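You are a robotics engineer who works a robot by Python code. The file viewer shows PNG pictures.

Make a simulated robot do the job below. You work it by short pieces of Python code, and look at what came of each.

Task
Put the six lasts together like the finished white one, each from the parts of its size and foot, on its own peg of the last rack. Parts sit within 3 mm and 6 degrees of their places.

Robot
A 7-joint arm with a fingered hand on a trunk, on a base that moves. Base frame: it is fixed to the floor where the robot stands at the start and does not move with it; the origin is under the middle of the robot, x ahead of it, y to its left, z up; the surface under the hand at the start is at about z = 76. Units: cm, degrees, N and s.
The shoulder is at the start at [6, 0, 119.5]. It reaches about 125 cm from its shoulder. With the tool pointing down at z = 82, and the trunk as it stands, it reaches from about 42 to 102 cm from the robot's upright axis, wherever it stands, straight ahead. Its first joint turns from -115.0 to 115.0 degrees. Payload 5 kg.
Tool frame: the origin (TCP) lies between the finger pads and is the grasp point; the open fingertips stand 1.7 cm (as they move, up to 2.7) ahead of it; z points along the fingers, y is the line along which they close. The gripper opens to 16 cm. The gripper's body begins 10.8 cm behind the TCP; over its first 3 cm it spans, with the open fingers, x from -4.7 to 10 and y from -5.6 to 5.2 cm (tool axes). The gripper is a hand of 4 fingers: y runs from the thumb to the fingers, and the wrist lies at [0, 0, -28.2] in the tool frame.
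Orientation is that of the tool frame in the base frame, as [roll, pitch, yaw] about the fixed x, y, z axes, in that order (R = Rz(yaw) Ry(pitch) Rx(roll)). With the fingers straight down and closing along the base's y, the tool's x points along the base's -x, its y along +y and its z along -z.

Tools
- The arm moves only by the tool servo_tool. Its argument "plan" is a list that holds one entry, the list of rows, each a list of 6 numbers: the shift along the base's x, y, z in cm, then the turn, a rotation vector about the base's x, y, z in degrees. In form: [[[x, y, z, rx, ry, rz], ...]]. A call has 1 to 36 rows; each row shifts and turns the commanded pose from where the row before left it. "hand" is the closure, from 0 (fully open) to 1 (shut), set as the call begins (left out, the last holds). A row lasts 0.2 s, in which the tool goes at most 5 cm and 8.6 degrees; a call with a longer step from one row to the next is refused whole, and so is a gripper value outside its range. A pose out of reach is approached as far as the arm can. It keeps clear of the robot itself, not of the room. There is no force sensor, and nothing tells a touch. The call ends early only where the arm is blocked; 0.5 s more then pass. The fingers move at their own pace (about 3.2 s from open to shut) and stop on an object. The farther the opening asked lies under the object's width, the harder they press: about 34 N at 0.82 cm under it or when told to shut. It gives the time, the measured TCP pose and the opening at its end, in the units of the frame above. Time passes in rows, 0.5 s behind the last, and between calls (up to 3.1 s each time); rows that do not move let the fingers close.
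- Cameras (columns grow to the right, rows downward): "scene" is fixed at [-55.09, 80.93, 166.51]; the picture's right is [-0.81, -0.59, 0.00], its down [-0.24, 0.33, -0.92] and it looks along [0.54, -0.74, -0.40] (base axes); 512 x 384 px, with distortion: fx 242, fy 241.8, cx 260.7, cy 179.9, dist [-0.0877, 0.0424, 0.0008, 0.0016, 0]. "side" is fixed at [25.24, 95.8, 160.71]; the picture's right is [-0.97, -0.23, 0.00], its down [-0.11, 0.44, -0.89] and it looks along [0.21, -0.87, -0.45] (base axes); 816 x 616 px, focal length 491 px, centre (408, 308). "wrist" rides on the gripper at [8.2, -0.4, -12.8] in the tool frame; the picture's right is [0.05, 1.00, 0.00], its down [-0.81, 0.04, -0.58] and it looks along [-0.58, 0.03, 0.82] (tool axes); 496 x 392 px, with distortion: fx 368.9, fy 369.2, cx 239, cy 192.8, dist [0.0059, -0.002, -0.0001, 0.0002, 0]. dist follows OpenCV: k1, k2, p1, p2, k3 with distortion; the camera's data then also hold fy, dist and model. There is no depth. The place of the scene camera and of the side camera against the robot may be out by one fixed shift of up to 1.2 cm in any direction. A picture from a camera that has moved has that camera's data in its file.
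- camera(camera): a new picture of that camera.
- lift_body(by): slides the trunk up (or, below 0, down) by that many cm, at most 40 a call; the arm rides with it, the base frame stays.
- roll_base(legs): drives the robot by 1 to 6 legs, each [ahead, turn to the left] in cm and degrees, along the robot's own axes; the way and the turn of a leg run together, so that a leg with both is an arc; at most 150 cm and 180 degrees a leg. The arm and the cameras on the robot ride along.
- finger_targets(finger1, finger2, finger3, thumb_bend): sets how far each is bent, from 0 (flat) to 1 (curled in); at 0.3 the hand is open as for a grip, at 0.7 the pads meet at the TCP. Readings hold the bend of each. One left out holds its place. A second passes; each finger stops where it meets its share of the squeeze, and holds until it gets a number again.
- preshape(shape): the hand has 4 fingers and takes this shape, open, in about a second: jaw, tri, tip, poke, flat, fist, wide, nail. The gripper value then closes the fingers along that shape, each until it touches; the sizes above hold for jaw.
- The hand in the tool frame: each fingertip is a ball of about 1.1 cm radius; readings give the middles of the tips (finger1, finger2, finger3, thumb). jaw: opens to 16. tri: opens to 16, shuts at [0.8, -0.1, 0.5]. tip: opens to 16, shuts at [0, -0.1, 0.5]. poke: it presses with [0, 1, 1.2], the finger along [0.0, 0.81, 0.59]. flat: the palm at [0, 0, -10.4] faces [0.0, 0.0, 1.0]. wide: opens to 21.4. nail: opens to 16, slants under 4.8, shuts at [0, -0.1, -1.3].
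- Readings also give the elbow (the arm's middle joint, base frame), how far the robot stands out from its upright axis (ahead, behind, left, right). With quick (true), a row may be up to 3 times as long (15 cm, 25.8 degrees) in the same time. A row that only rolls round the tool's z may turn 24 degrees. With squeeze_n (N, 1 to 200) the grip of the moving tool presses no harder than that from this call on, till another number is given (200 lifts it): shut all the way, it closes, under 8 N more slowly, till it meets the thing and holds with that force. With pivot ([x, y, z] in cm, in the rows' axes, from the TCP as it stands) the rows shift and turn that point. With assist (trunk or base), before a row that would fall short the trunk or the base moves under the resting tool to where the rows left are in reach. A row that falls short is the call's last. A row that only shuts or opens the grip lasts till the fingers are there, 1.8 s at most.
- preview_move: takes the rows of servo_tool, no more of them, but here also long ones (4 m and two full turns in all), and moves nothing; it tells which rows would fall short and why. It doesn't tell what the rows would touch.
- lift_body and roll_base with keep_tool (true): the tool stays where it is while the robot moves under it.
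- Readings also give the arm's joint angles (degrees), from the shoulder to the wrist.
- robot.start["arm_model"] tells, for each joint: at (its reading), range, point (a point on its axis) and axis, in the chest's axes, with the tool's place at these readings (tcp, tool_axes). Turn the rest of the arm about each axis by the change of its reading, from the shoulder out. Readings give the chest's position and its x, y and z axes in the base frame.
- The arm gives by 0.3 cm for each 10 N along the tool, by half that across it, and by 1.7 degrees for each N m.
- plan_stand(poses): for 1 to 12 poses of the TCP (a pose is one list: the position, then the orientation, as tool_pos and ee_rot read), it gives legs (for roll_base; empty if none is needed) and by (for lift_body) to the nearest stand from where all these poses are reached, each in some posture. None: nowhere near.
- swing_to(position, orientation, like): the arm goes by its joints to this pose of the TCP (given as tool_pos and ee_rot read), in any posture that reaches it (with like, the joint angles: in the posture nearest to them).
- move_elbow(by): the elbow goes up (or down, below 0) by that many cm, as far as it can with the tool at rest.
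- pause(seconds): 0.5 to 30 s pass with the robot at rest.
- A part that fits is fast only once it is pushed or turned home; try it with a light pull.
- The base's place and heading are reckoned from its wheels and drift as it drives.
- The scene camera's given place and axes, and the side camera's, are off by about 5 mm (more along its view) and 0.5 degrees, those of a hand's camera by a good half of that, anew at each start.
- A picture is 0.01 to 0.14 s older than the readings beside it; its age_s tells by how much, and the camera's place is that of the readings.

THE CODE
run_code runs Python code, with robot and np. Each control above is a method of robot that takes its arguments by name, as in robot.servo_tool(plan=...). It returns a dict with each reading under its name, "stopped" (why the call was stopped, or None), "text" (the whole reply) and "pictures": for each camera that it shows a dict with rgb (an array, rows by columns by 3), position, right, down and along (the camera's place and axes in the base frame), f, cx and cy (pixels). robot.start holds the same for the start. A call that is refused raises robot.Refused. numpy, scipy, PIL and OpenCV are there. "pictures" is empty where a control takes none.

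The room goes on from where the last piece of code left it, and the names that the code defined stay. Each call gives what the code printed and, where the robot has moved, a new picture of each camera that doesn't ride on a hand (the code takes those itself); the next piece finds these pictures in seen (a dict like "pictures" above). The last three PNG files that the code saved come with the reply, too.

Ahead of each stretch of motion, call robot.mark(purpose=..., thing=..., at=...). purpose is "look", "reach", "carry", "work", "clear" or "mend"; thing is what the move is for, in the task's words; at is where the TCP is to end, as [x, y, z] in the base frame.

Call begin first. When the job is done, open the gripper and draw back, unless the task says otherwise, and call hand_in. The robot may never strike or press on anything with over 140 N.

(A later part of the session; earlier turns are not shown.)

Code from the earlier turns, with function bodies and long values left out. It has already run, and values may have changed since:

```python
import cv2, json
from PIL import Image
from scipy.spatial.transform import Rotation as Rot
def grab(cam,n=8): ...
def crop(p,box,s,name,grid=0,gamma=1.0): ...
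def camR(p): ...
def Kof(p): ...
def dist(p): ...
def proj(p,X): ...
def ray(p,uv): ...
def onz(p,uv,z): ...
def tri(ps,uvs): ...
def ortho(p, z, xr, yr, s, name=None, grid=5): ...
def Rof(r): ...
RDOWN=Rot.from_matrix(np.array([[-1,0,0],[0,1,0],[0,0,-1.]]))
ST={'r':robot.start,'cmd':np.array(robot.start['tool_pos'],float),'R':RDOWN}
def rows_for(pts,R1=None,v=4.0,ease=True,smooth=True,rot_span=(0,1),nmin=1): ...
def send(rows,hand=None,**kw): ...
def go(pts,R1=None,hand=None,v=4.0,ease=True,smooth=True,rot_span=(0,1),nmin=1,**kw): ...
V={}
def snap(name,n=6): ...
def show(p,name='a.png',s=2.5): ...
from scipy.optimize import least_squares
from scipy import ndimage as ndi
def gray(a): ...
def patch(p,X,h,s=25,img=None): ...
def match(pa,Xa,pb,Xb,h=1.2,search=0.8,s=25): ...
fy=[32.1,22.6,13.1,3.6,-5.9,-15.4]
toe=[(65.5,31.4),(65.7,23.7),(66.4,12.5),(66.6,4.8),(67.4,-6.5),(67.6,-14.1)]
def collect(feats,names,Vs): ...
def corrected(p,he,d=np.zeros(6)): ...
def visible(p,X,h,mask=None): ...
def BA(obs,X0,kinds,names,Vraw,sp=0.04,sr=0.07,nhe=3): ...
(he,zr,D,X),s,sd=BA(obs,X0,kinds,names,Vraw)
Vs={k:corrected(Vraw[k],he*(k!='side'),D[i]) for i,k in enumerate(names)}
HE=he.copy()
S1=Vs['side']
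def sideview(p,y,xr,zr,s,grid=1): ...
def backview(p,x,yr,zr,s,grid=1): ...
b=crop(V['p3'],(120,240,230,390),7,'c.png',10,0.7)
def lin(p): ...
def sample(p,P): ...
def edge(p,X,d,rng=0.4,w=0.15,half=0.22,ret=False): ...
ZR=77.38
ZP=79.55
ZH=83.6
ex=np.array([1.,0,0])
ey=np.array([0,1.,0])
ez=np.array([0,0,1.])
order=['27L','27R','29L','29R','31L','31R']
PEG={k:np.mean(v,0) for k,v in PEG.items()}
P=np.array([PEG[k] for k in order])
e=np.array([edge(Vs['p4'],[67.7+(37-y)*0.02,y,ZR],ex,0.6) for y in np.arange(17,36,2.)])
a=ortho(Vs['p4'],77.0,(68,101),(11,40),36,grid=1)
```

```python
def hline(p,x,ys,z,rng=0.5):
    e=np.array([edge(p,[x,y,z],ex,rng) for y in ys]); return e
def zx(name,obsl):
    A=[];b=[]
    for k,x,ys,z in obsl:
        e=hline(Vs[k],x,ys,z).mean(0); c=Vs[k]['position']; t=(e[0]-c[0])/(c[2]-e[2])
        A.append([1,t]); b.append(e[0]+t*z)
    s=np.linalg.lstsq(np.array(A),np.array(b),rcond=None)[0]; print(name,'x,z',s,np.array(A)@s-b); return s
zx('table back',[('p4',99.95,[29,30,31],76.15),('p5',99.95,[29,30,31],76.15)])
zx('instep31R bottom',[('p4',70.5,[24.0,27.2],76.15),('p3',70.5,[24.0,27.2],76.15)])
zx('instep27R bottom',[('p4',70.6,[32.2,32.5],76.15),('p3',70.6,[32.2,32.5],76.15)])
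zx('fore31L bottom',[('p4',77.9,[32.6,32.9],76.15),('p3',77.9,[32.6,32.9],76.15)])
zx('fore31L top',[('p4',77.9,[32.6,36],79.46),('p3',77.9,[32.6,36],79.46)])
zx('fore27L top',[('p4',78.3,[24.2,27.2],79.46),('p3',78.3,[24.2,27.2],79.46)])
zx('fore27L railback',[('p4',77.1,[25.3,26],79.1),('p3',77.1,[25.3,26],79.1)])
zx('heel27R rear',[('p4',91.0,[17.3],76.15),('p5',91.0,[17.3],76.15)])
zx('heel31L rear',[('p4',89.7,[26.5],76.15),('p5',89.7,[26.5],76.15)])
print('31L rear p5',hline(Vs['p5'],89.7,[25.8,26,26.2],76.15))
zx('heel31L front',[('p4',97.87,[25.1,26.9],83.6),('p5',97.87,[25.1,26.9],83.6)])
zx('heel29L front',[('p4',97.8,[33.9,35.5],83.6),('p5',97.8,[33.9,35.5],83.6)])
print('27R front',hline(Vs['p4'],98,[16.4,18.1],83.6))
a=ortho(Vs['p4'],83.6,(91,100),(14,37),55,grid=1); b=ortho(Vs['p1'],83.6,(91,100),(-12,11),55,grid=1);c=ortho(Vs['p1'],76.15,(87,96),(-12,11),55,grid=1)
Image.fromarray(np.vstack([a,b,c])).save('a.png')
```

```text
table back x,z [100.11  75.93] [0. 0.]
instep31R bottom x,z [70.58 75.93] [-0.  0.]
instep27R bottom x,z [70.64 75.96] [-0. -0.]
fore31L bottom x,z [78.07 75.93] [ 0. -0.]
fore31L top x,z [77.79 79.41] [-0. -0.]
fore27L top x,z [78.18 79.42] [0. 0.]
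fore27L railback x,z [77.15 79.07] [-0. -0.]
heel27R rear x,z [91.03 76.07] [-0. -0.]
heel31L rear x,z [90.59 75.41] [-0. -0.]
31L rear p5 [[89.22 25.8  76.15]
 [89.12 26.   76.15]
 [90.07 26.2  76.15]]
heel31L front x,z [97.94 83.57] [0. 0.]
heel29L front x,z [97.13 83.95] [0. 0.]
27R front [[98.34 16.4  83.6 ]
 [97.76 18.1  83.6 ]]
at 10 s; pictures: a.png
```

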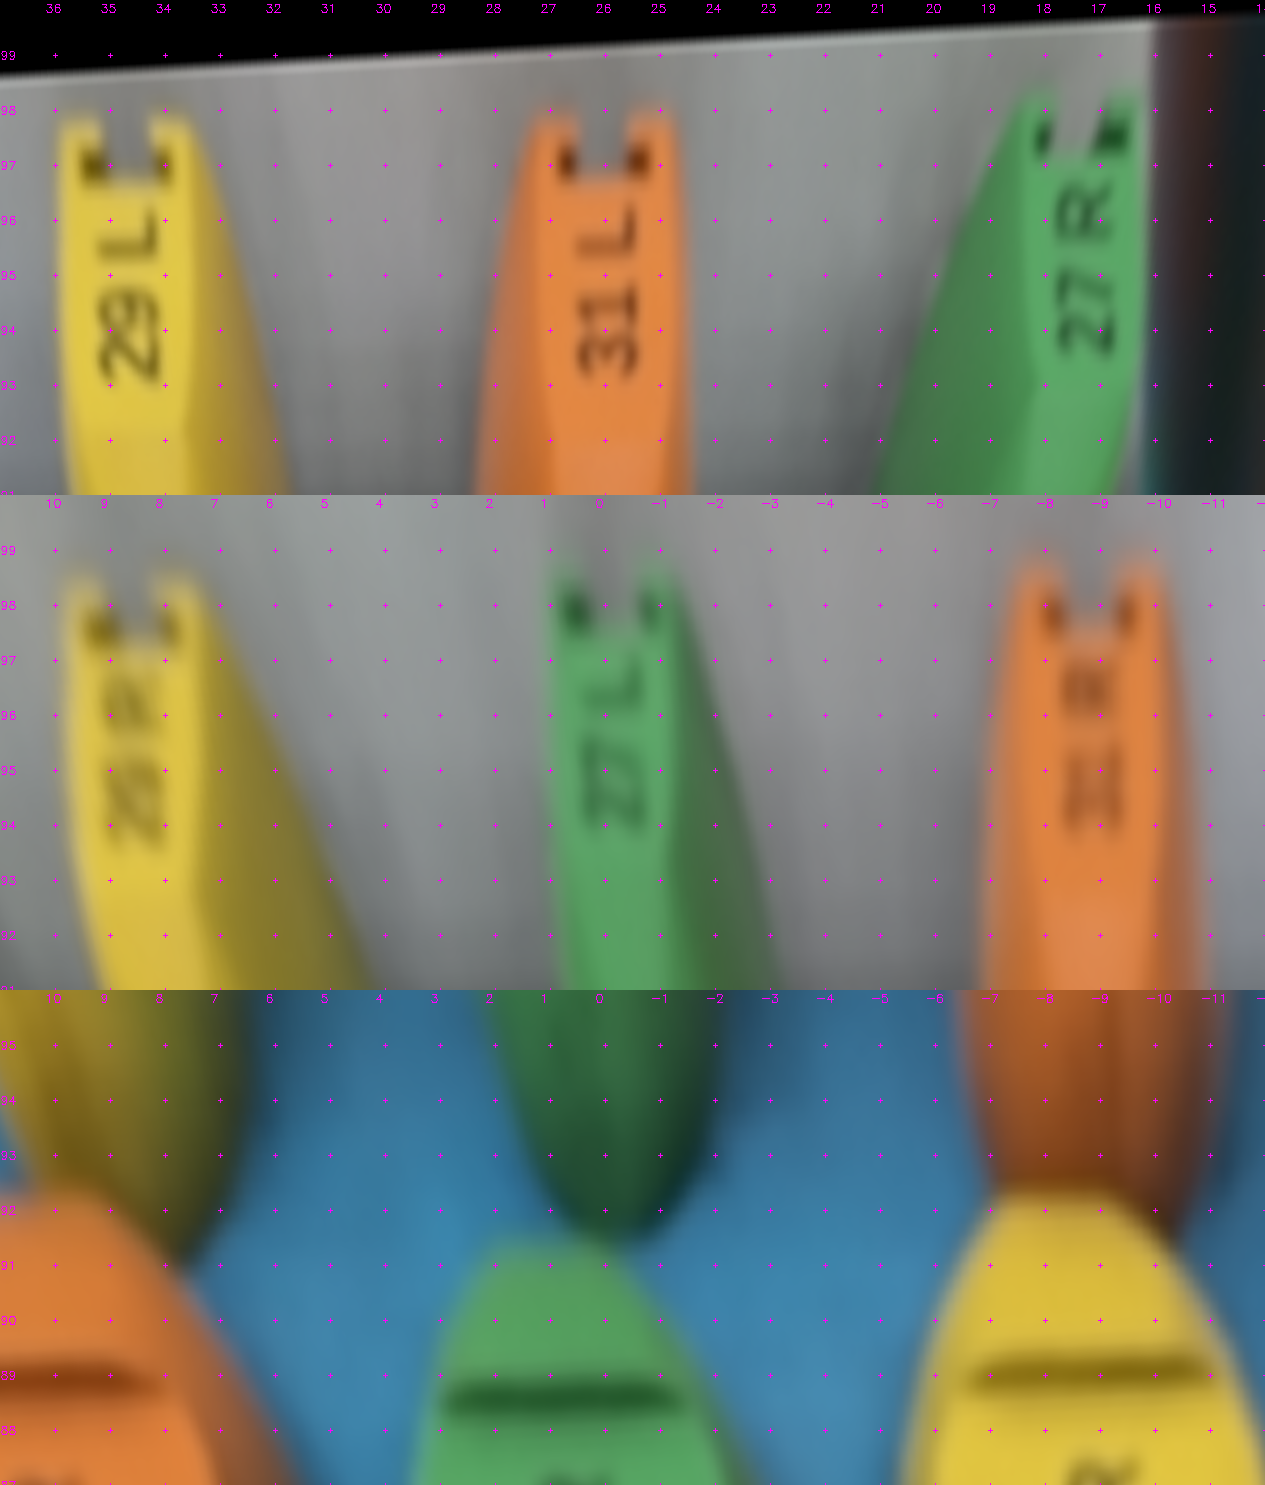

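```python
ZT=75.92; YAW=1.17
def Rt(tilt=0,yaw=YAW,roll=0): return Rot.from_euler('z',yaw,degrees=True)*Rot.from_euler('x',roll,degrees=True)*Rot.from_euler('y',-tilt,degrees=True)*RDOWN
def cam(name,n=6):
    p=snap(name,n); q=corrected(p,HE); Vs[name]=q; q['tool']=ST['r']; return q
robot.mark(purpose='reach',thing='heel 29 L',at=[91.5,34.6,87.5])
r=go([(91.5,34.6,87.5)],Rt(0),hand=0.62,v=1.4,squeeze_n=15)
print(r['text'])
p=cam('p6'); show(p,'a.png')
ortho(p,77.0,(85,99),(20,42),55,'b.png',grid=1);
```

```text
t 12.7 pos [91.66, 34.69, 87.42] err [ 0.16  0.09 -0.08] rerr [ 0.2  -0.2  -0.17] w 6.23 bend [0.55, 0.55, 0.55, 0.54]  
t: 12.7
tool_pos: [91.66, 34.69, 87.42]
ee_rot: [179.8, 0.2, -179.0]
grip_width: 6.23
shape: jaw
bend: [0.55, 0.55, 0.55, 0.54]
fingertips: [[3.02, 4.13, 0.64], [-0.03, 4.07, 0.63], [-2.93, 3.99, 0.49], [0.02, -4.51, 0.41]]
joint angles: [-15.0, 72.5, 19.9, 43.8, -20.6, 66.0, -61.2]
elbow: [52.69, 13.93, 130.4]
joints allow a turn about the tool's z of: [250.0, -120.0]
trunk travel left (down, up): [-55.0, 44.0]
robot x, y, heading: [0.04, 0.22, 0.2]
stands out: [97.8, 31.0, 43.0, 35.0]
chest position: [0.03, 0.05, 119.44]
chest axes: [[1.0, 0.0, -0.0001], [0.0, 1.0, -0.0002], [0.0001, 0.0002, 1.0]]
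at 13 s; pictures: scene, side, a.png, b.png
```

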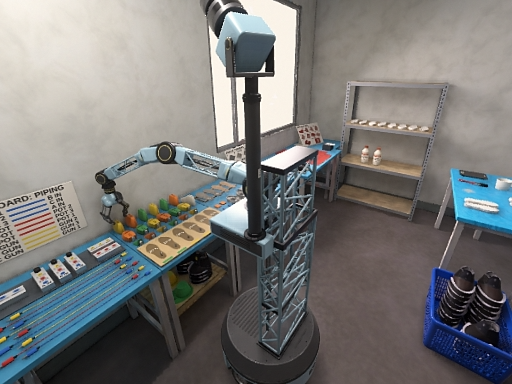

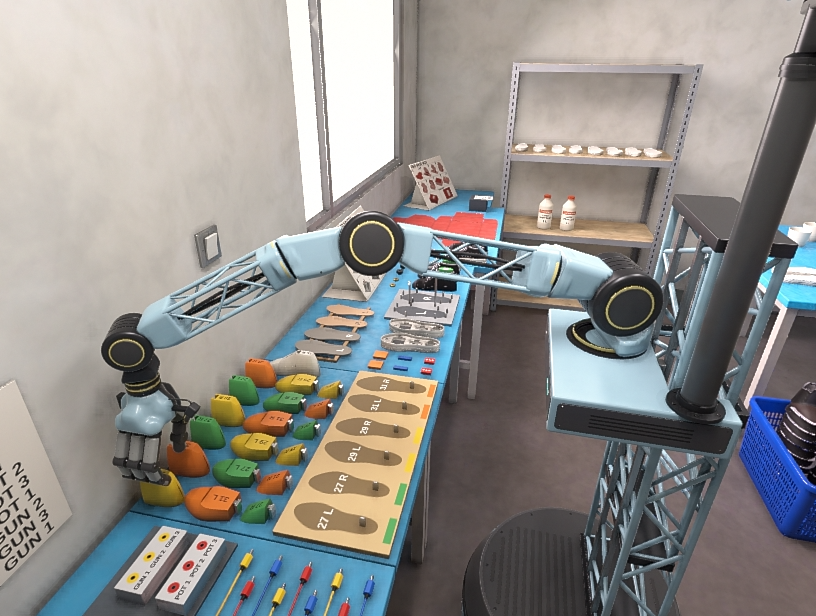

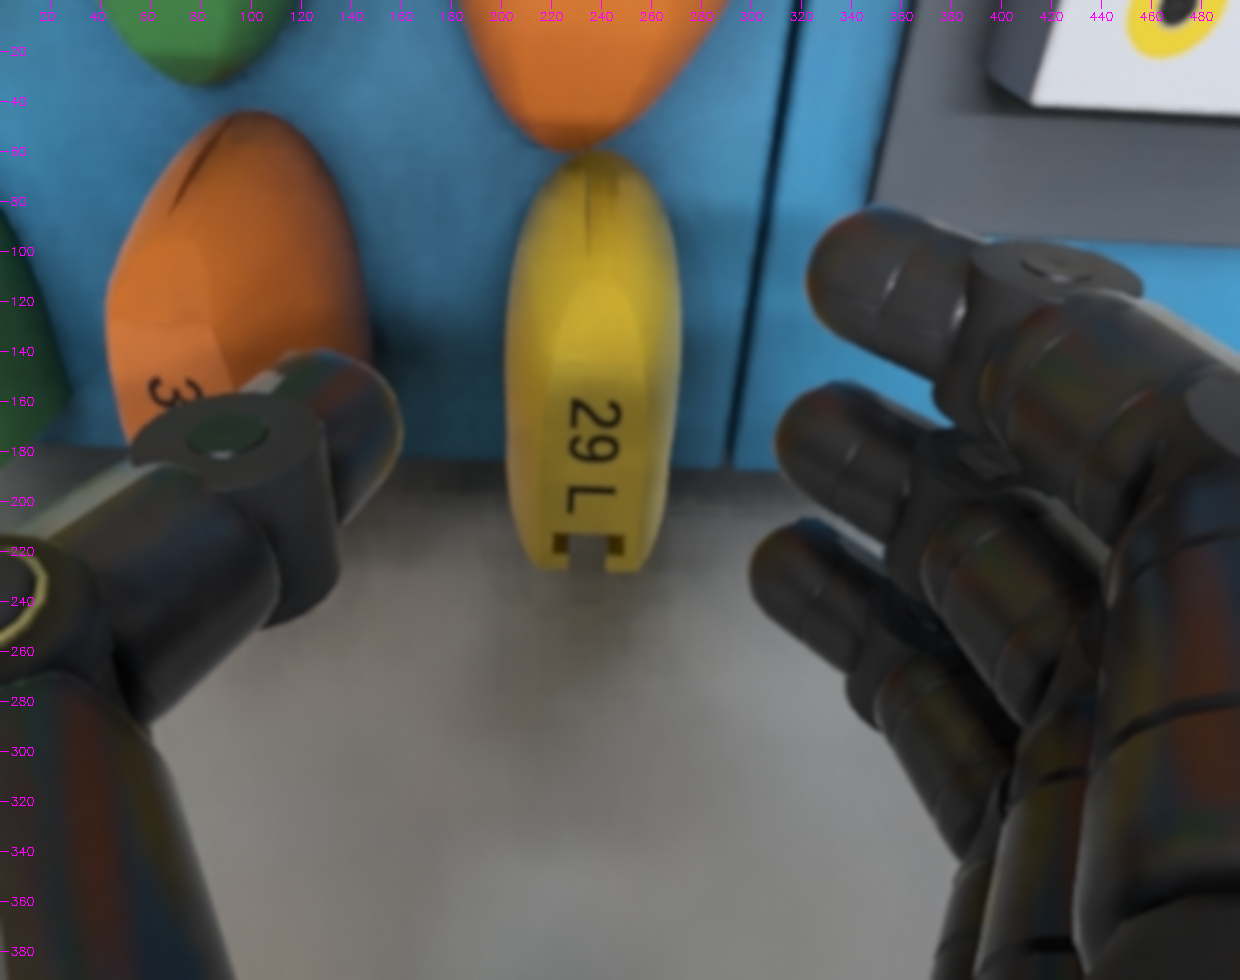

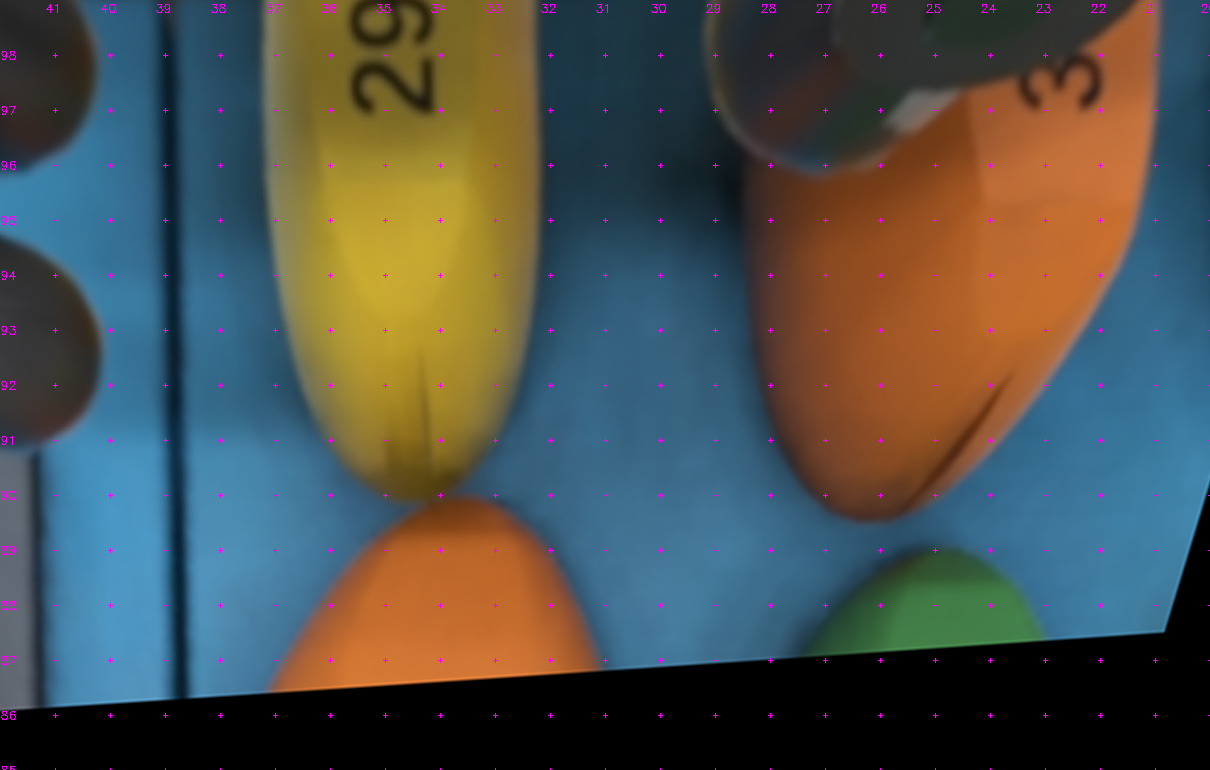

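```python
p=Vs['p6']
for X in [(94.0,34.6,ZH),(95.5,34.65,ZH),(97.0,34.65,ZH)]:
    m=match(Vs['p5'],np.array(X),p,np.array(X),0.9,0.6); print(m[0]-X,m[1])
a=ortho(p,ZH,(90.5,99),(31,38.5),100,grid=1); b=ortho(Vs['p5'],ZH,(90.5,99),(31,38.5),100,grid=1)
Image.fromarray(np.hstack([a,b])).save('a.png')
for k in ['p5','p6']:
    q=Vs[k]; print(k,q['position'])
    print(' front',hline(q,97.8,[33.85,34.0,35.45,35.6],ZH,0.25)[:,0])
    print(' slot back',hline(q,96.7,[34.05,34.2,35.25,35.4],ZH,0.2)[:,0])
print('29L rear',hline(p,89.92,[34.7,34.9],77,0.2)); print('31L rear',hline(p,89.53,[26.0,26.2],77,0.2),hline(Vs['p5'],89.2,[26.0,26.1],77,0.2)); print('27L toe',hline(p,89.05,[24.7,24.9],77,0.2),hline(Vs['p5'],89.2,[24.7,24.9],77,0.2))
```

```text
[-0.07 -0.05  0.  ] 0.96070474
[-0.08 -0.06  0.  ] 0.9654046
[-0.06 -0.06  0.  ] 0.9360644
p5 [ 74.83  30.92 101.65]
 front [97.81 97.81 97.77 97.77]
 slot back [96.68 96.69 96.67 96.68]
p6 [ 83.32  33.96 100.17]
 front [97.74 97.73 97.71 97.7 ]
 slot back [96.63 96.62 96.6  96.6 ]
29L rear [[89.88 34.7  77.  ]
 [89.91 34.9  77.  ]]
31L rear [[89.5  26.   77.  ]
 [89.49 26.2  77.  ]] [[89.34 26.   77.  ]
 [89.35 26.1  77.  ]]
27L toe [[89.06 24.7  77.  ]
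 [89.09 24.9  77.  ]] [[89.2 24.7 77. ]
 [89.2 24.9 77. ]]
at 13 s; pictures: a.png
```

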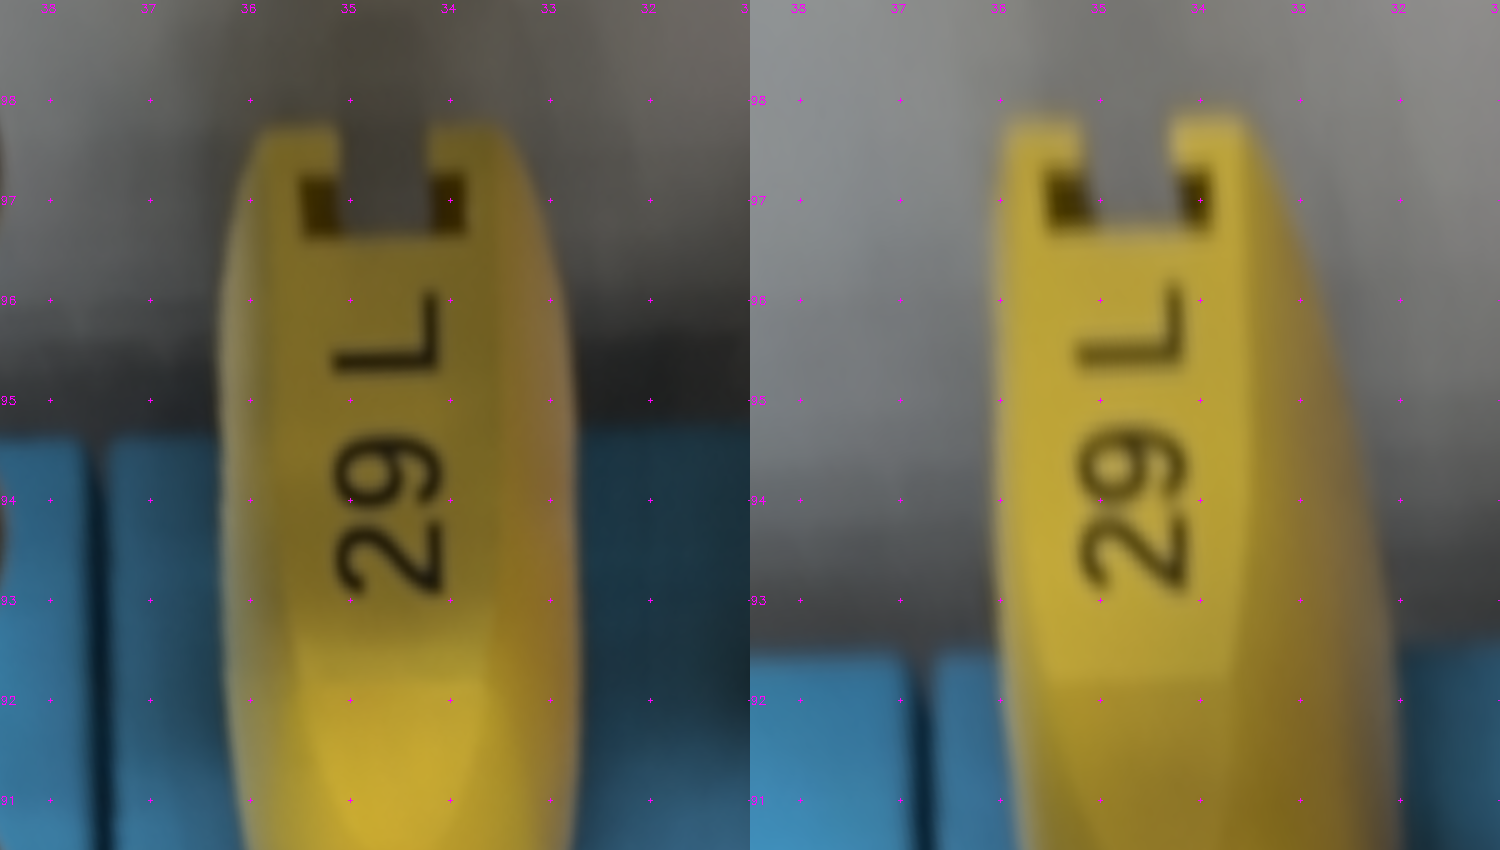

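```python
def tips_world(r):
    return np.array(r['tool_pos'])+Rof(r).apply(np.array(r['fingertips']))
def draw_tips(p,r,name,s=3,box=(0,0,496,392)):
    im=crop(p,box,s,name,20,0.6)
    for T in tips_world(r):
        d=T-p['position']; d/=np.linalg.norm(d); a=np.cross(d,ez); a/=np.linalg.norm(a); b=np.cross(d,a)
        th=np.linspace(0,2*np.pi,60); uv=proj(p,T+1.1*(np.cos(th)[:,None]*a+np.sin(th)[:,None]*b))
        for u in uv: cv2.circle(im,(int((u[0]-box[0]+.5)*s),int((u[1]-box[1]+.5)*s)),1,(0,255,0),-1)
    Image.fromarray(im).save(name)
draw_tips(Vs['p6'],ST['r'],'a.png',4,(80,60,400,280))
print(np.array(ST['r']['tool_pos']), Rof(ST['r']).inv().apply(V['p6']['position']-np.array(ST['r']['tool_pos'])))
```

```text
[91.66 34.69 87.42] [  8.31  -0.54 -12.78]
at 13 s; pictures: a.png
```

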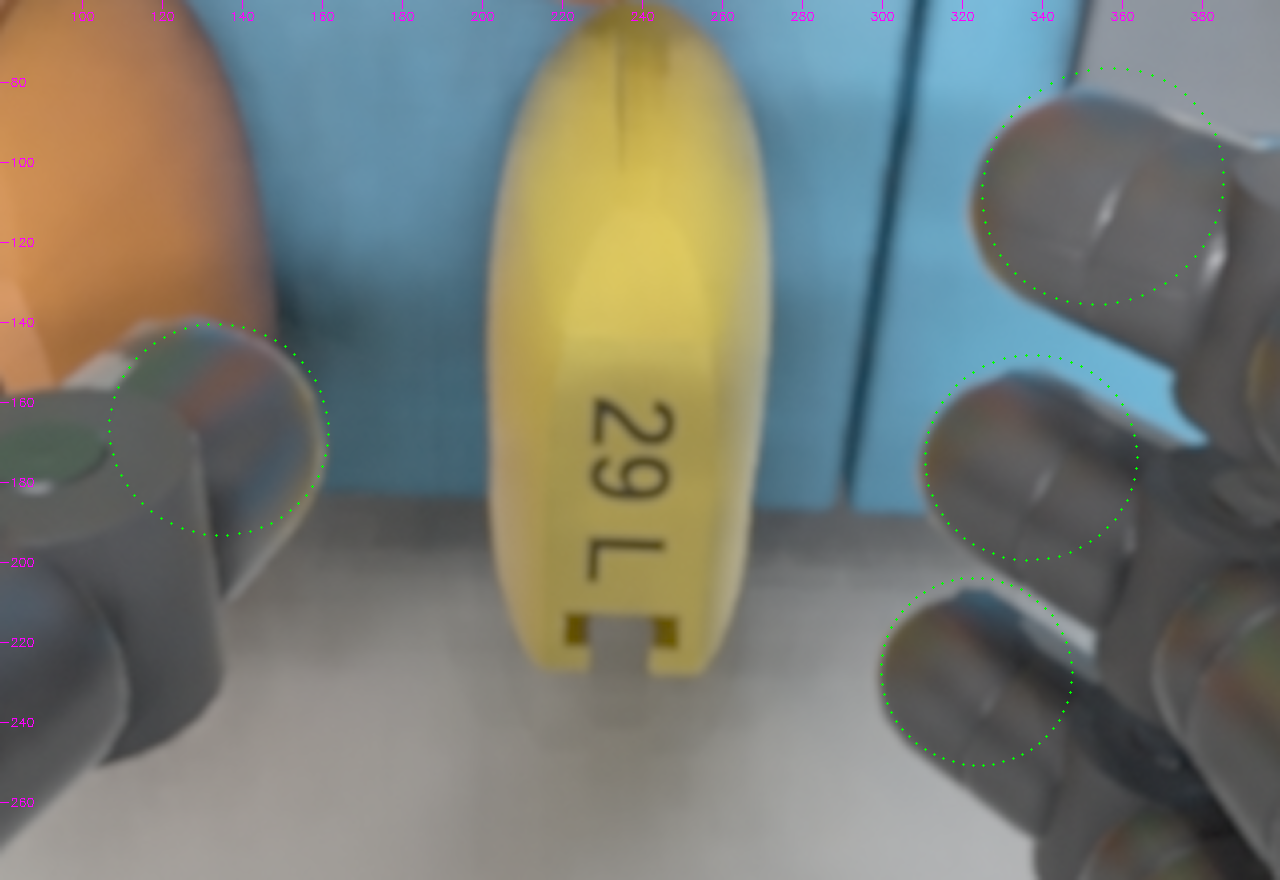

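```python
def fing(**kw):
    r=robot.finger_targets(**kw); ST['r']=r
    print('t',r['t'],'pos',r['tool_pos'],'rot',r['ee_rot'],'w',r['grip_width'],'bend',r['bend'],'tips',r['fingertips'],r['stopped'] or '')
    return r
robot.mark(purpose='reach',thing='heel 29 L',at=[93.85,34.8,81.1])
r=go([(93.6,34.8,85),(93.85,34.8,81.1)],Rt(6),v=1.6,rot_span=(0,0.7))
a=cam('h0a')
r=fing(finger2=0.72,thumb_bend=0.72)
b=cam('h0b')
Image.fromarray(np.hstack([crop(a,(110,0,370,392),2.6,'a.png',20,0.7),crop(b,(110,0,370,392),2.6,'a.png',20,0.7)])).save('a.png')
```

```text
t 14.6 pos [94.08, 34.76, 81.3] err [ 0.23 -0.04  0.2 ] rerr [ 0.2  -0.1  -0.15] w 6.02 bend [0.55, 0.55, 0.55, 0.55]  
t 15.9 pos [94.07, 34.72, 81.34] rot [179.7, 6.1, -179.0] w 5.65 bend [0.55, 0.58, 0.55, 0.66] tips [[3.02, 4.13, 0.64], [-0.01, 3.27, 0.8], [-2.98, 4.12, 0.6], [0.01, -2.38, 0.71]]
at 16 s; pictures: scene, side, a.png
```

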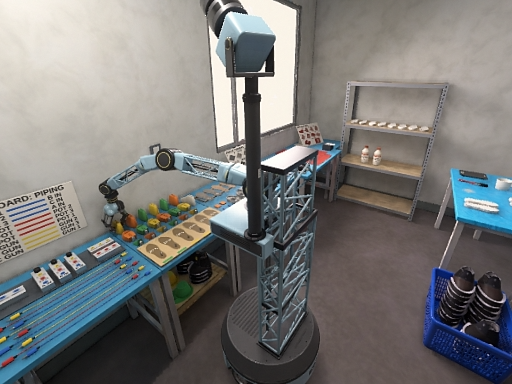

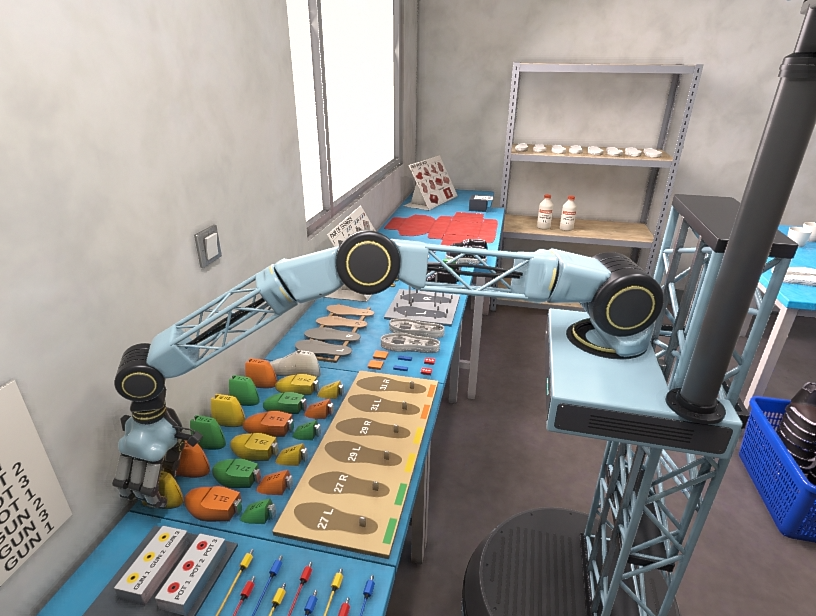

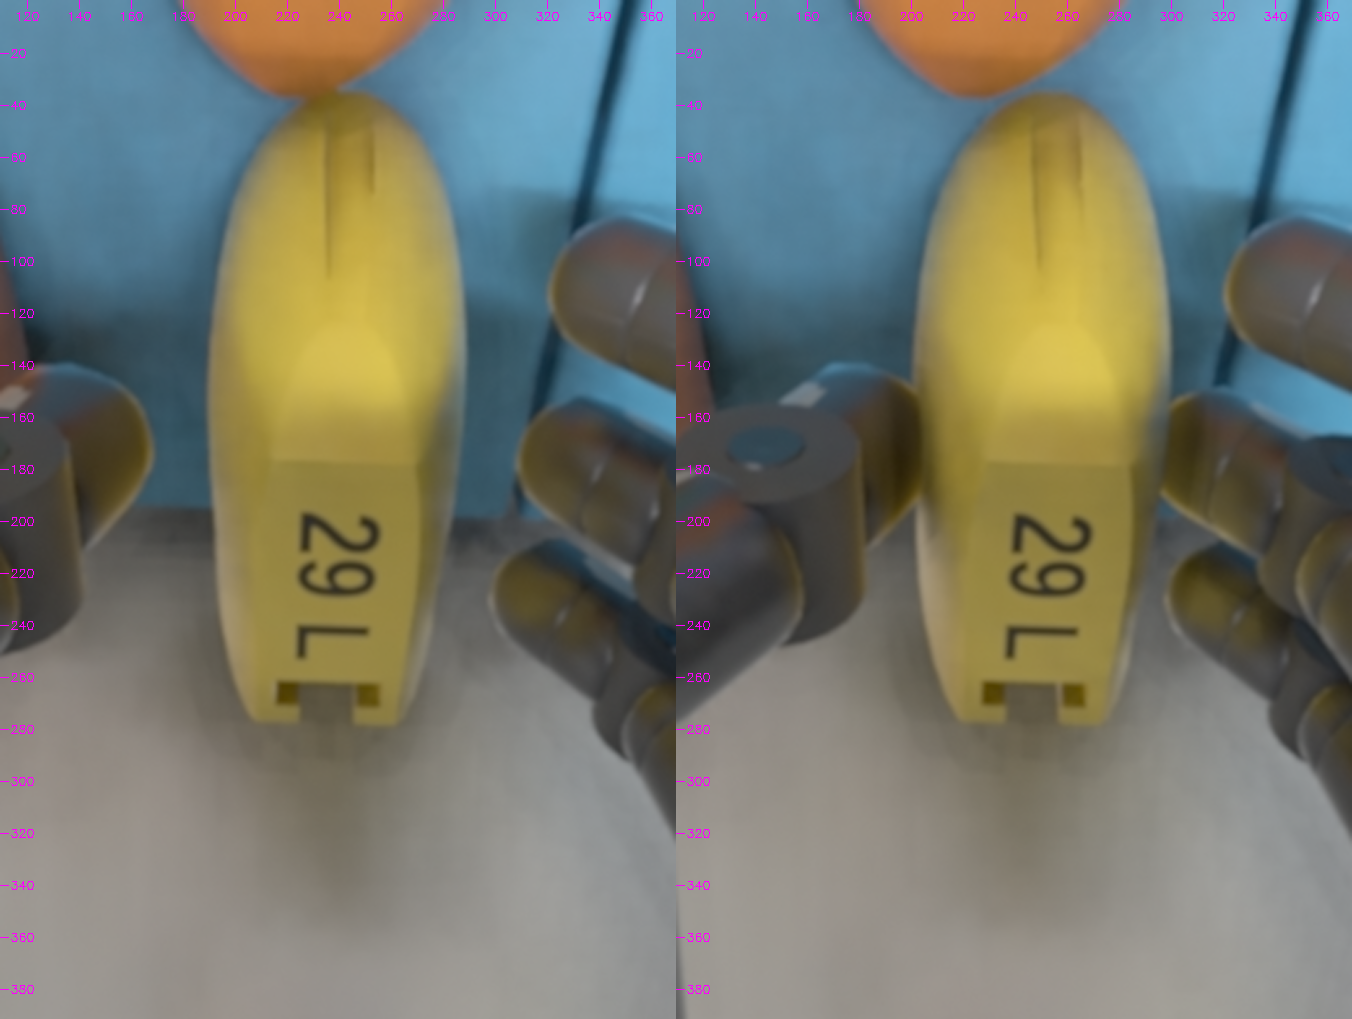

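```python
def Tm(R,t):
    T=np.eye(4); T[:3,:3]=R.as_matrix() if isinstance(R,Rot) else R; T[:3,3]=t; return T
def ap(T,X): return np.asarray(X,float)@T[:3,:3].T+T[:3,3]
def pose(x,y,z,yaw,pitch=0,roll=0): return Tm(Rot.from_euler('xyz',[roll,pitch,yaw],degrees=True),[x,y,z])
def unpose(T):
    e=Rot.from_matrix(T[:3,:3]).as_euler('xyz',degrees=True); return np.r_[T[:3,3],e[2],e[1],e[0]]
def Tcam(p): return Tm(camR(p).T,p['position'])
def inframe(p,T):
    """the view p, expressed in the frame T"""
    lin(p); q=dict(p); Ti=np.linalg.inv(T); q['position']=ap(Ti,p['position']); q['right'],q['down'],q['along']=camR(p)@T[:3,:3]; return q
HH=ZH-ZT
def heel_top(p,T,verbose=False):
    """planar refinement of the heel's pose from the slot and the label"""
    for it in range(4):
        q=inframe(p,T); z=HH; rg=0.3 if it==0 else 0.12
        bl=edge(q,[-1.11,0.66,z],ex,rg,0.06,0.13);br=edge(q,[-1.11,-0.66,z],ex,rg,0.06,0.13)
        fl=edge(q,[-0.48,0.66,z],ex,rg,0.06,0.13);fr=edge(q,[-0.48,-0.66,z],ex,rg,0.06,0.13)
        sl=edge(q,[-0.8,0.84,z],ey,rg*.7,0.1,0.13);sr=edge(q,[-0.8,-0.84,z],ey,rg*.7,0.1,0.13)
        cx=(bl[0]+br[0]+fl[0]+fr[0])/4+0.795; cy=(sl[1]+sr[1])/2
        dy=-np.degrees((bl[0]-br[0]+fl[0]-fr[0])/2/1.32)
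        T=T@pose(cx,cy,0,0)
        if verbose: print(bl[0],br[0],fl[0],fr[0],sl[1],sr[1],dy)
    return T
for k,y in [('p5',34.68),('p6',34.64),('h0a',34.7),('h0b',35.25)]:
    T=heel_top(Vs[k],pose(97.78,y,ZT,1.17),k=='h0a'); print(k,unpose(T))
ims=[]
for k,y in [('p6',34.64),('h0a',34.7),('h0b',35.25)]:
    T=heel_top(Vs[k],pose(97.78,y,ZT,1.17)); q=inframe(Vs[k],T)
    ims.append(np.vstack([ortho(q,HH,(-6,0.7),(-2.5,2.5),90,grid=1),ortho(q,0.8,(-8.5,-3),(-2.5,2.5),90,grid=1)]))
Image.fromarray(np.hstack(ims)).save('a.png')
```

```text
p5 [97.8  34.74 75.92  1.17  0.    0.  ]
p6 [97.74 34.69 75.92  1.17  0.    0.  ]
-1.3083311263739783 -1.3006293597802208 -0.6584936093963528 -0.6525452041598936 0.8286598668788157 -0.84448229529751 0.29624895284082864
-1.1235621965785327 -1.1155399096214726 -0.4732959225224072 -0.4676642185621738 0.820386060829974 -0.8289951098870998 0.2963318382844236
-1.12365124413684 -1.1155049566640267 -0.47329028939062145 -0.4677488217825915 0.8246065461805332 -0.8245589629501853 0.2970646201291932
-1.1236015053194774 -1.1154584570511306 -0.47323930944463866 -0.46770040708941646 0.8245769983801283 -0.8245828563159321 0.29693864630185357
h0a [97.6  34.68 75.92  1.17  0.    0.  ]
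h0b [97.62 35.12 75.92  1.17  0.    0.  ]
at 16 s; pictures: a.png
```

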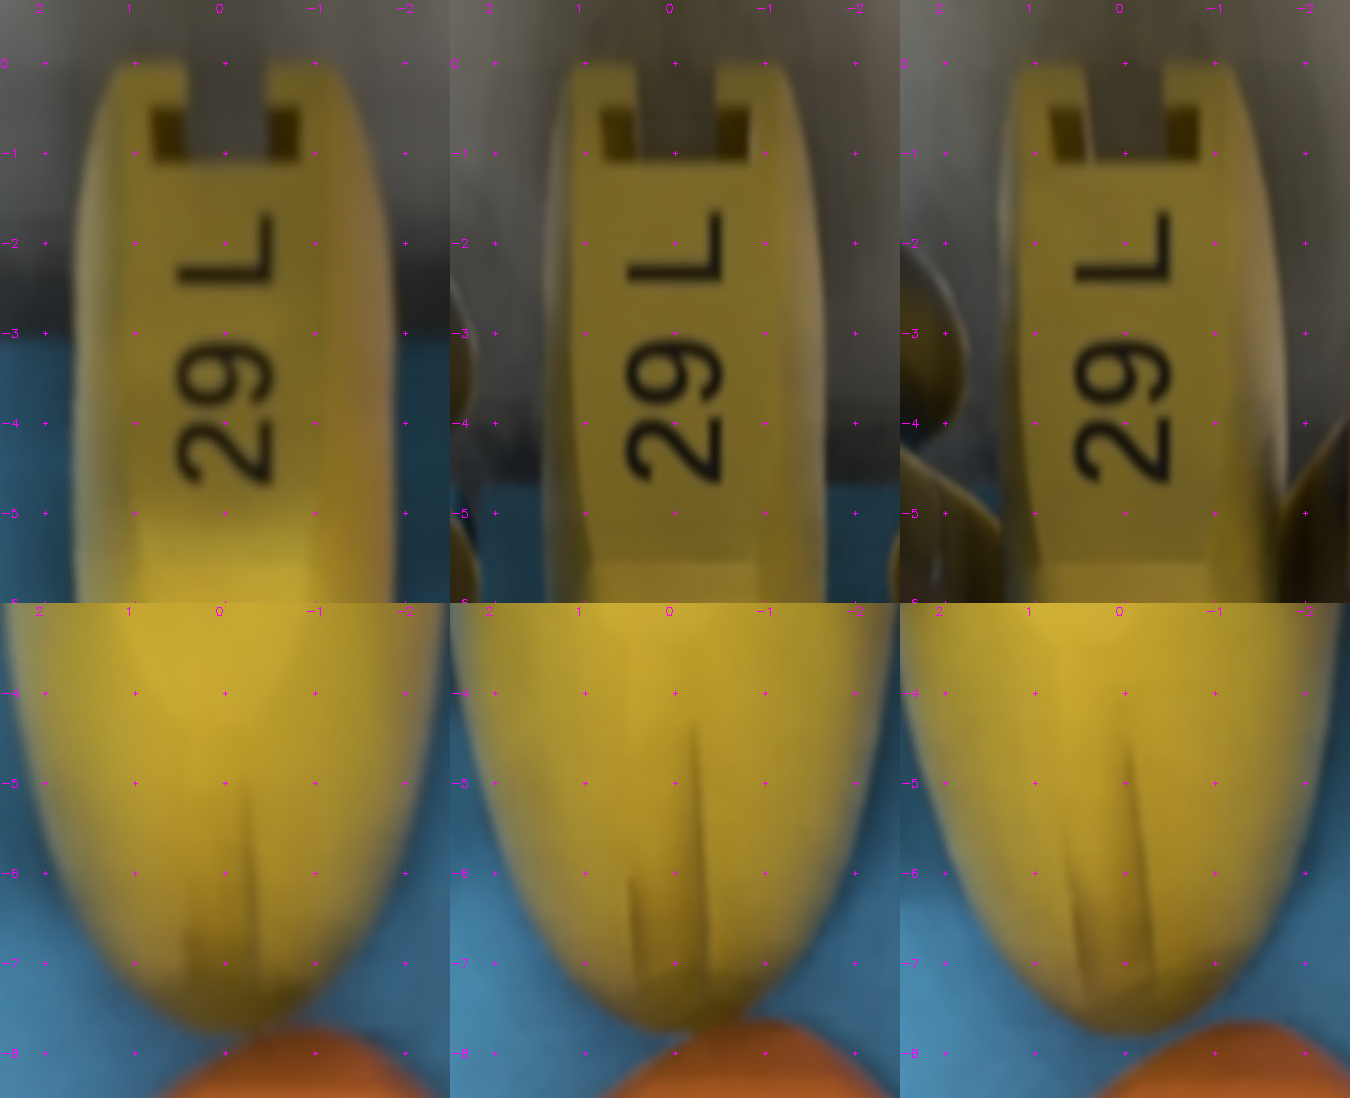

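```python
HOLE=4.17
def Tcmd(): return Tm(ST['R'],ST['cmd'])
def Tmeas(r=None):
    r=r or ST['r']; return Tm(Rof(r),r['tool_pos'])
def heel_goal(name,dz=0):
    P=PEG[name]; return pose(P[0],P[1],ZR+dz,YAW)@pose(HOLE,0,0,0)
T0=heel_top(Vs['h0b'],pose(97.62,35.12,ZT,1.17))
TCH=np.linalg.inv(Tcam(Vs['h0b']))@T0
G=heel_goal('29L',2.9)@np.linalg.inv(T0)@Tmeas(); print(G[:3,3])
c=ST['cmd'].copy(); g=G[:3,3]
robot.mark(purpose='carry',thing='heel 29 L',at=[float(g[0]),float(g[1]),float(g[2]-2.9)])
r=go([c+[0,0,3.5],c+[-2.5,-0.8,8.0],g+[5,2.5,3.2],g],ST['R'],v=3.5)
print(r['fingertips'])
p=cam('h0c'); show(p,'a.png')
```

```text
[51.57 12.75 85.7 ]
t 20.1 pos [51.69, 12.58, 85.85] err [ 0.12 -0.17  0.15] rerr [ 0.1   0.   -0.16] w 5.46 bend [0.55, 0.57, 0.55, 0.67]  
[[3.02, 4.13, 0.64], [0.06, 3.54, 0.88], [-2.98, 4.12, 0.6], [-0.01, -2.21, 0.59]]
at 20 s; pictures: scene, side, a.png
```

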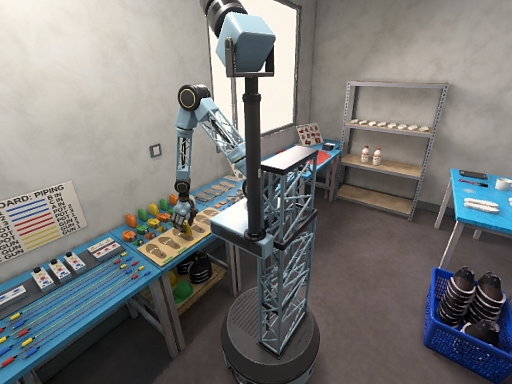

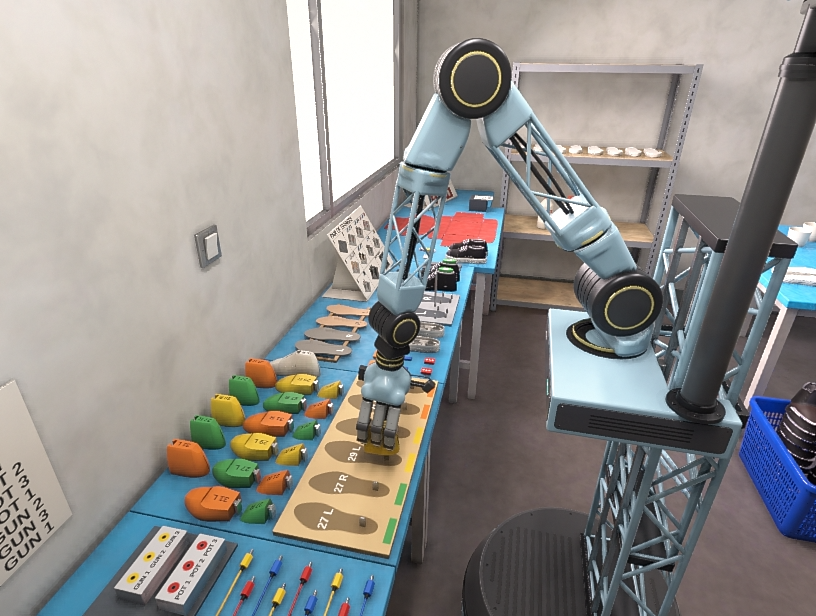

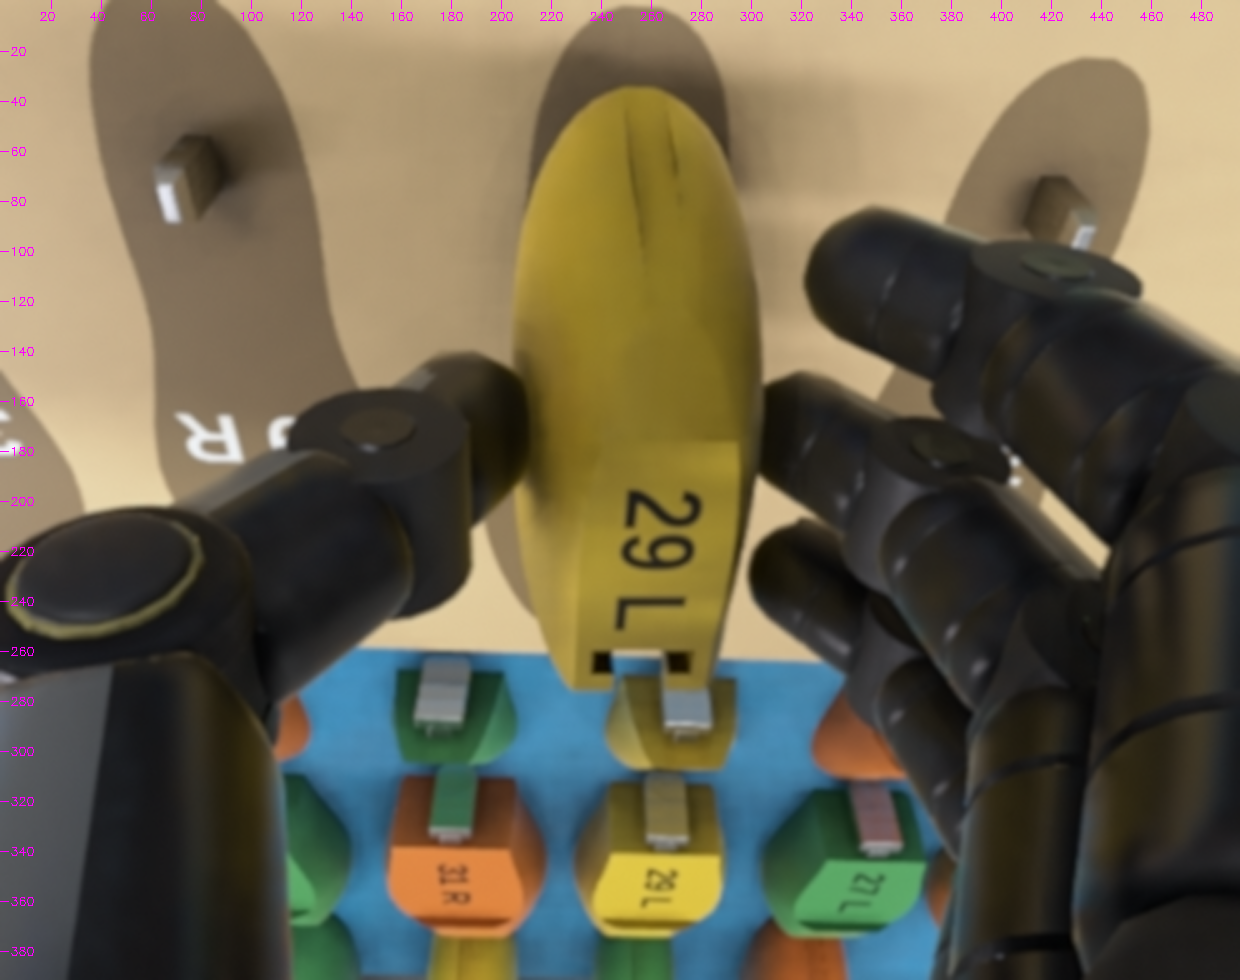

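```python
def hp(I,s): return I-cv2.GaussianBlur(I,(0,0),s)
def pmatch(qa,X,qb,h=0.6,search=0.5,s=40,Xb=None):
    """horizontal patch round X (common frame) of view qa, found in view qb; gives the pixel in qb"""
    Xb=X if Xb is None else Xb
    ga=np.log(gray(qa['rgb'])+8); gb=np.log(gray(qb['rgb'])+8)
    A,_=patch(qa,X,h+0.3,s,ga); B,_=patch(qb,Xb,h+search+0.3,s,gb); m=int(0.3*s)
    A=hp(cv2.GaussianBlur(A,(0,0),1.2),0.3*s)[m:-m,m:-m]; B=hp(cv2.GaussianBlur(B,(0,0),1.2),0.3*s)[m:-m,m:-m]
    c=cv2.matchTemplate(B,A,cv2.TM_CCOEFF_NORMED); i,j=np.unravel_index(c.argmax(),c.shape)
    if i in(0,c.shape[0]-1) or j in (0,c.shape[1]-1): return None
    w=c[i-1:i+2,j-1:j+2].astype(float)
    g=np.array([(w[2,1]-w[0,1])/2,(w[1,2]-w[1,0])/2]); h12=(w[2,2]-w[2,0]-w[0,2]+w[0,0])/4
    d=-np.linalg.solve([[w[2,1]-2*w[1,1]+w[0,1],h12],[h12,w[1,2]-2*w[1,1]+w[1,0]]],g)
    off=(np.array([i,j])+d-(c.shape[0]-1)/2)/s
    return proj(qb,[Xb[0]-off[0],Xb[1]-off[1],Xb[2]]),c.max()
def heel_model(p,T,size):
    q=inframe(p,T); E=[]
    for X,d in [([-1.12,.66,HH],ex),([-1.12,-.66,HH],ex),([-.47,.66,HH],ex),([-.47,-.66,HH],ex),([-.8,.825,HH],ey),([-.8,-.825,HH],ey)]:
        E.append((edge(q,X,d,0.08,0.06,0.13),d,0.06,0.13))
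    Lh={27:7.2,29:7.76,31:8.32}[size]; a=3.2; b={27:2.0,29:2.15,31:2.3}[size]
    for th in [-65,-50,-35,-20,0,20,35,50,65]:
        t=np.radians(th); X=np.array([-Lh+a-a*np.cos(t),b*np.sin(t),0.8]); d=np.array([-np.cos(t)/a,np.sin(t)/b,0]); d/=np.linalg.norm(d)
        X=edge(q,X,d,0.3,0.05,0.13); E.append((X,d,0.05,0.13))
    return dict(ref=q,edges=E,patches=[(np.array([x,0,HH]),0.62) for x in (-4.3,-3.4,-2.1)],pivot=np.array([-3.8,0,4.7]))
def track(M,p,T,sig=(0.3,0.3,0.15,3,3,3),rngs=(0.4,0.2,0.1,0.08),verbose=True):
    T00=T.copy(); pv=M['pivot']; x=np.zeros(6)
    mk=lambda x: T00@Tm(np.eye(3),pv+x[:3])@Tm(Rot.from_rotvec(x[3:],degrees=True),np.zeros(3))@Tm(np.eye(3),-pv)
    for it,rg in enumerate(rngs):
        T=mk(x); q=inframe(p,T); O=[];Q=[]
        for X,h in M['patches']:
            m=pmatch(M['ref'],X,q,h,max(rg,0.15)+0.15*(it==0))
            if m and m[1]>0.7: Q.append((X,m[0]))
        for X,d,w,half in M['edges']:
            if it==0 and half<0.2 and X[2]>M.get('zfine',3) and Q: continue
            e=edge(q,X,d,rg,w,half); u=proj(q,e); tg=proj(q,e+0.05*np.cross(d,ez if abs(d[2])<0.9 else ex))-u; n=np.array([-tg[1],tg[0]]); n/=np.linalg.norm(n)
            O.append((X,u,n))
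        def f(x):
            T=mk(x); r=[(proj(p,ap(T,X))-u)/0.2 for X,u in Q]
            if O: r.append(((proj(p,ap(T,np.array([o[0] for o in O])))-np.array([o[1] for o in O]))*np.array([o[2] for o in O])).sum(1)/0.3)
            return np.r_[np.concatenate(r),x/np.array(sig)]
        s=least_squares(f,x,loss='soft_l1',f_scale=1.5); x=s.x
    if verbose: print('track delta',x,'sd',np.sqrt(np.diag(np.linalg.inv(s.jac.T@s.jac))),'npatch',len(Q),'res',np.round(s.fun[:-6],1))
    return mk(x)
def overlay(M,p,T,name,box=(130,0,390,300),s=3.5,extra=()):
    im=crop(p,box,s,name,20,0.7)
    for X in [e[0] for e in M['edges']]+[e[0] for e in M['patches']]:
        u=proj(p,ap(T,X)); cv2.circle(im,(int((u[0]-box[0]+.5)*s),int((u[1]-box[1]+.5)*s)),2,(255,0,0),-1)
    for X in extra:
        u=proj(p,X); cv2.circle(im,(int((u[0]-box[0]+.5)*s),int((u[1]-box[1]+.5)*s)),2,(0,255,255),-1)
    Image.fromarray(im).save(name); return im
MH=heel_model(Vs['h0b'],T0,29)
print(np.array([e[0] for e in MH['edges']]))
p=Vs['h0c']
T=track(MH,p,Tcam(p)@TCH); print(unpose(T),'hole',ap(T,[-HOLE,0,0]),'peg',PEG['29L'])
overlay(MH,p,T,'a.png')
ortho(p,ZR,(45,62),(-1,27),45,'b.png',grid=1);
```

```text
[[-1.12  0.66  7.68]
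 [-1.12 -0.66  7.68]
 [-0.48  0.66  7.68]
 [-0.46 -0.66  7.68]
 [-0.8   0.83  7.68]
 [-0.8  -0.83  7.68]
 [-5.88 -1.86  0.8 ]
 [-6.56 -1.55  0.8 ]
 [-7.17 -1.22  0.8 ]
 [-7.75 -0.84  0.8 ]
 [-7.82  0.    0.8 ]
 [-7.58  0.74  0.8 ]
 [-7.15  1.2   0.8 ]
 [-6.58  1.57  0.8 ]
 [-5.89  1.89  0.8 ]]
track delta [ 0.03  0.25 -0.13 -2.71 -0.12 -0.18] sd [0.01 0.01 0.01 0.12 0.13 0.19] npatch 3 res [  0.1   0.1   0.   -0.2   0.    0.1   0.4  -0.6   0.4  -0.8   1.4  -0.5   1.2   4.1  -0.  -12.3  -0.7  -0.7   2.2   3.7  -1. ]
[55.47 13.02 80.4   1.01  0.06 -2.75] hole [51.3  12.95 80.4 ] peg [50.95 13.06 79.55]
at 20 s; pictures: a.png, b.png
```

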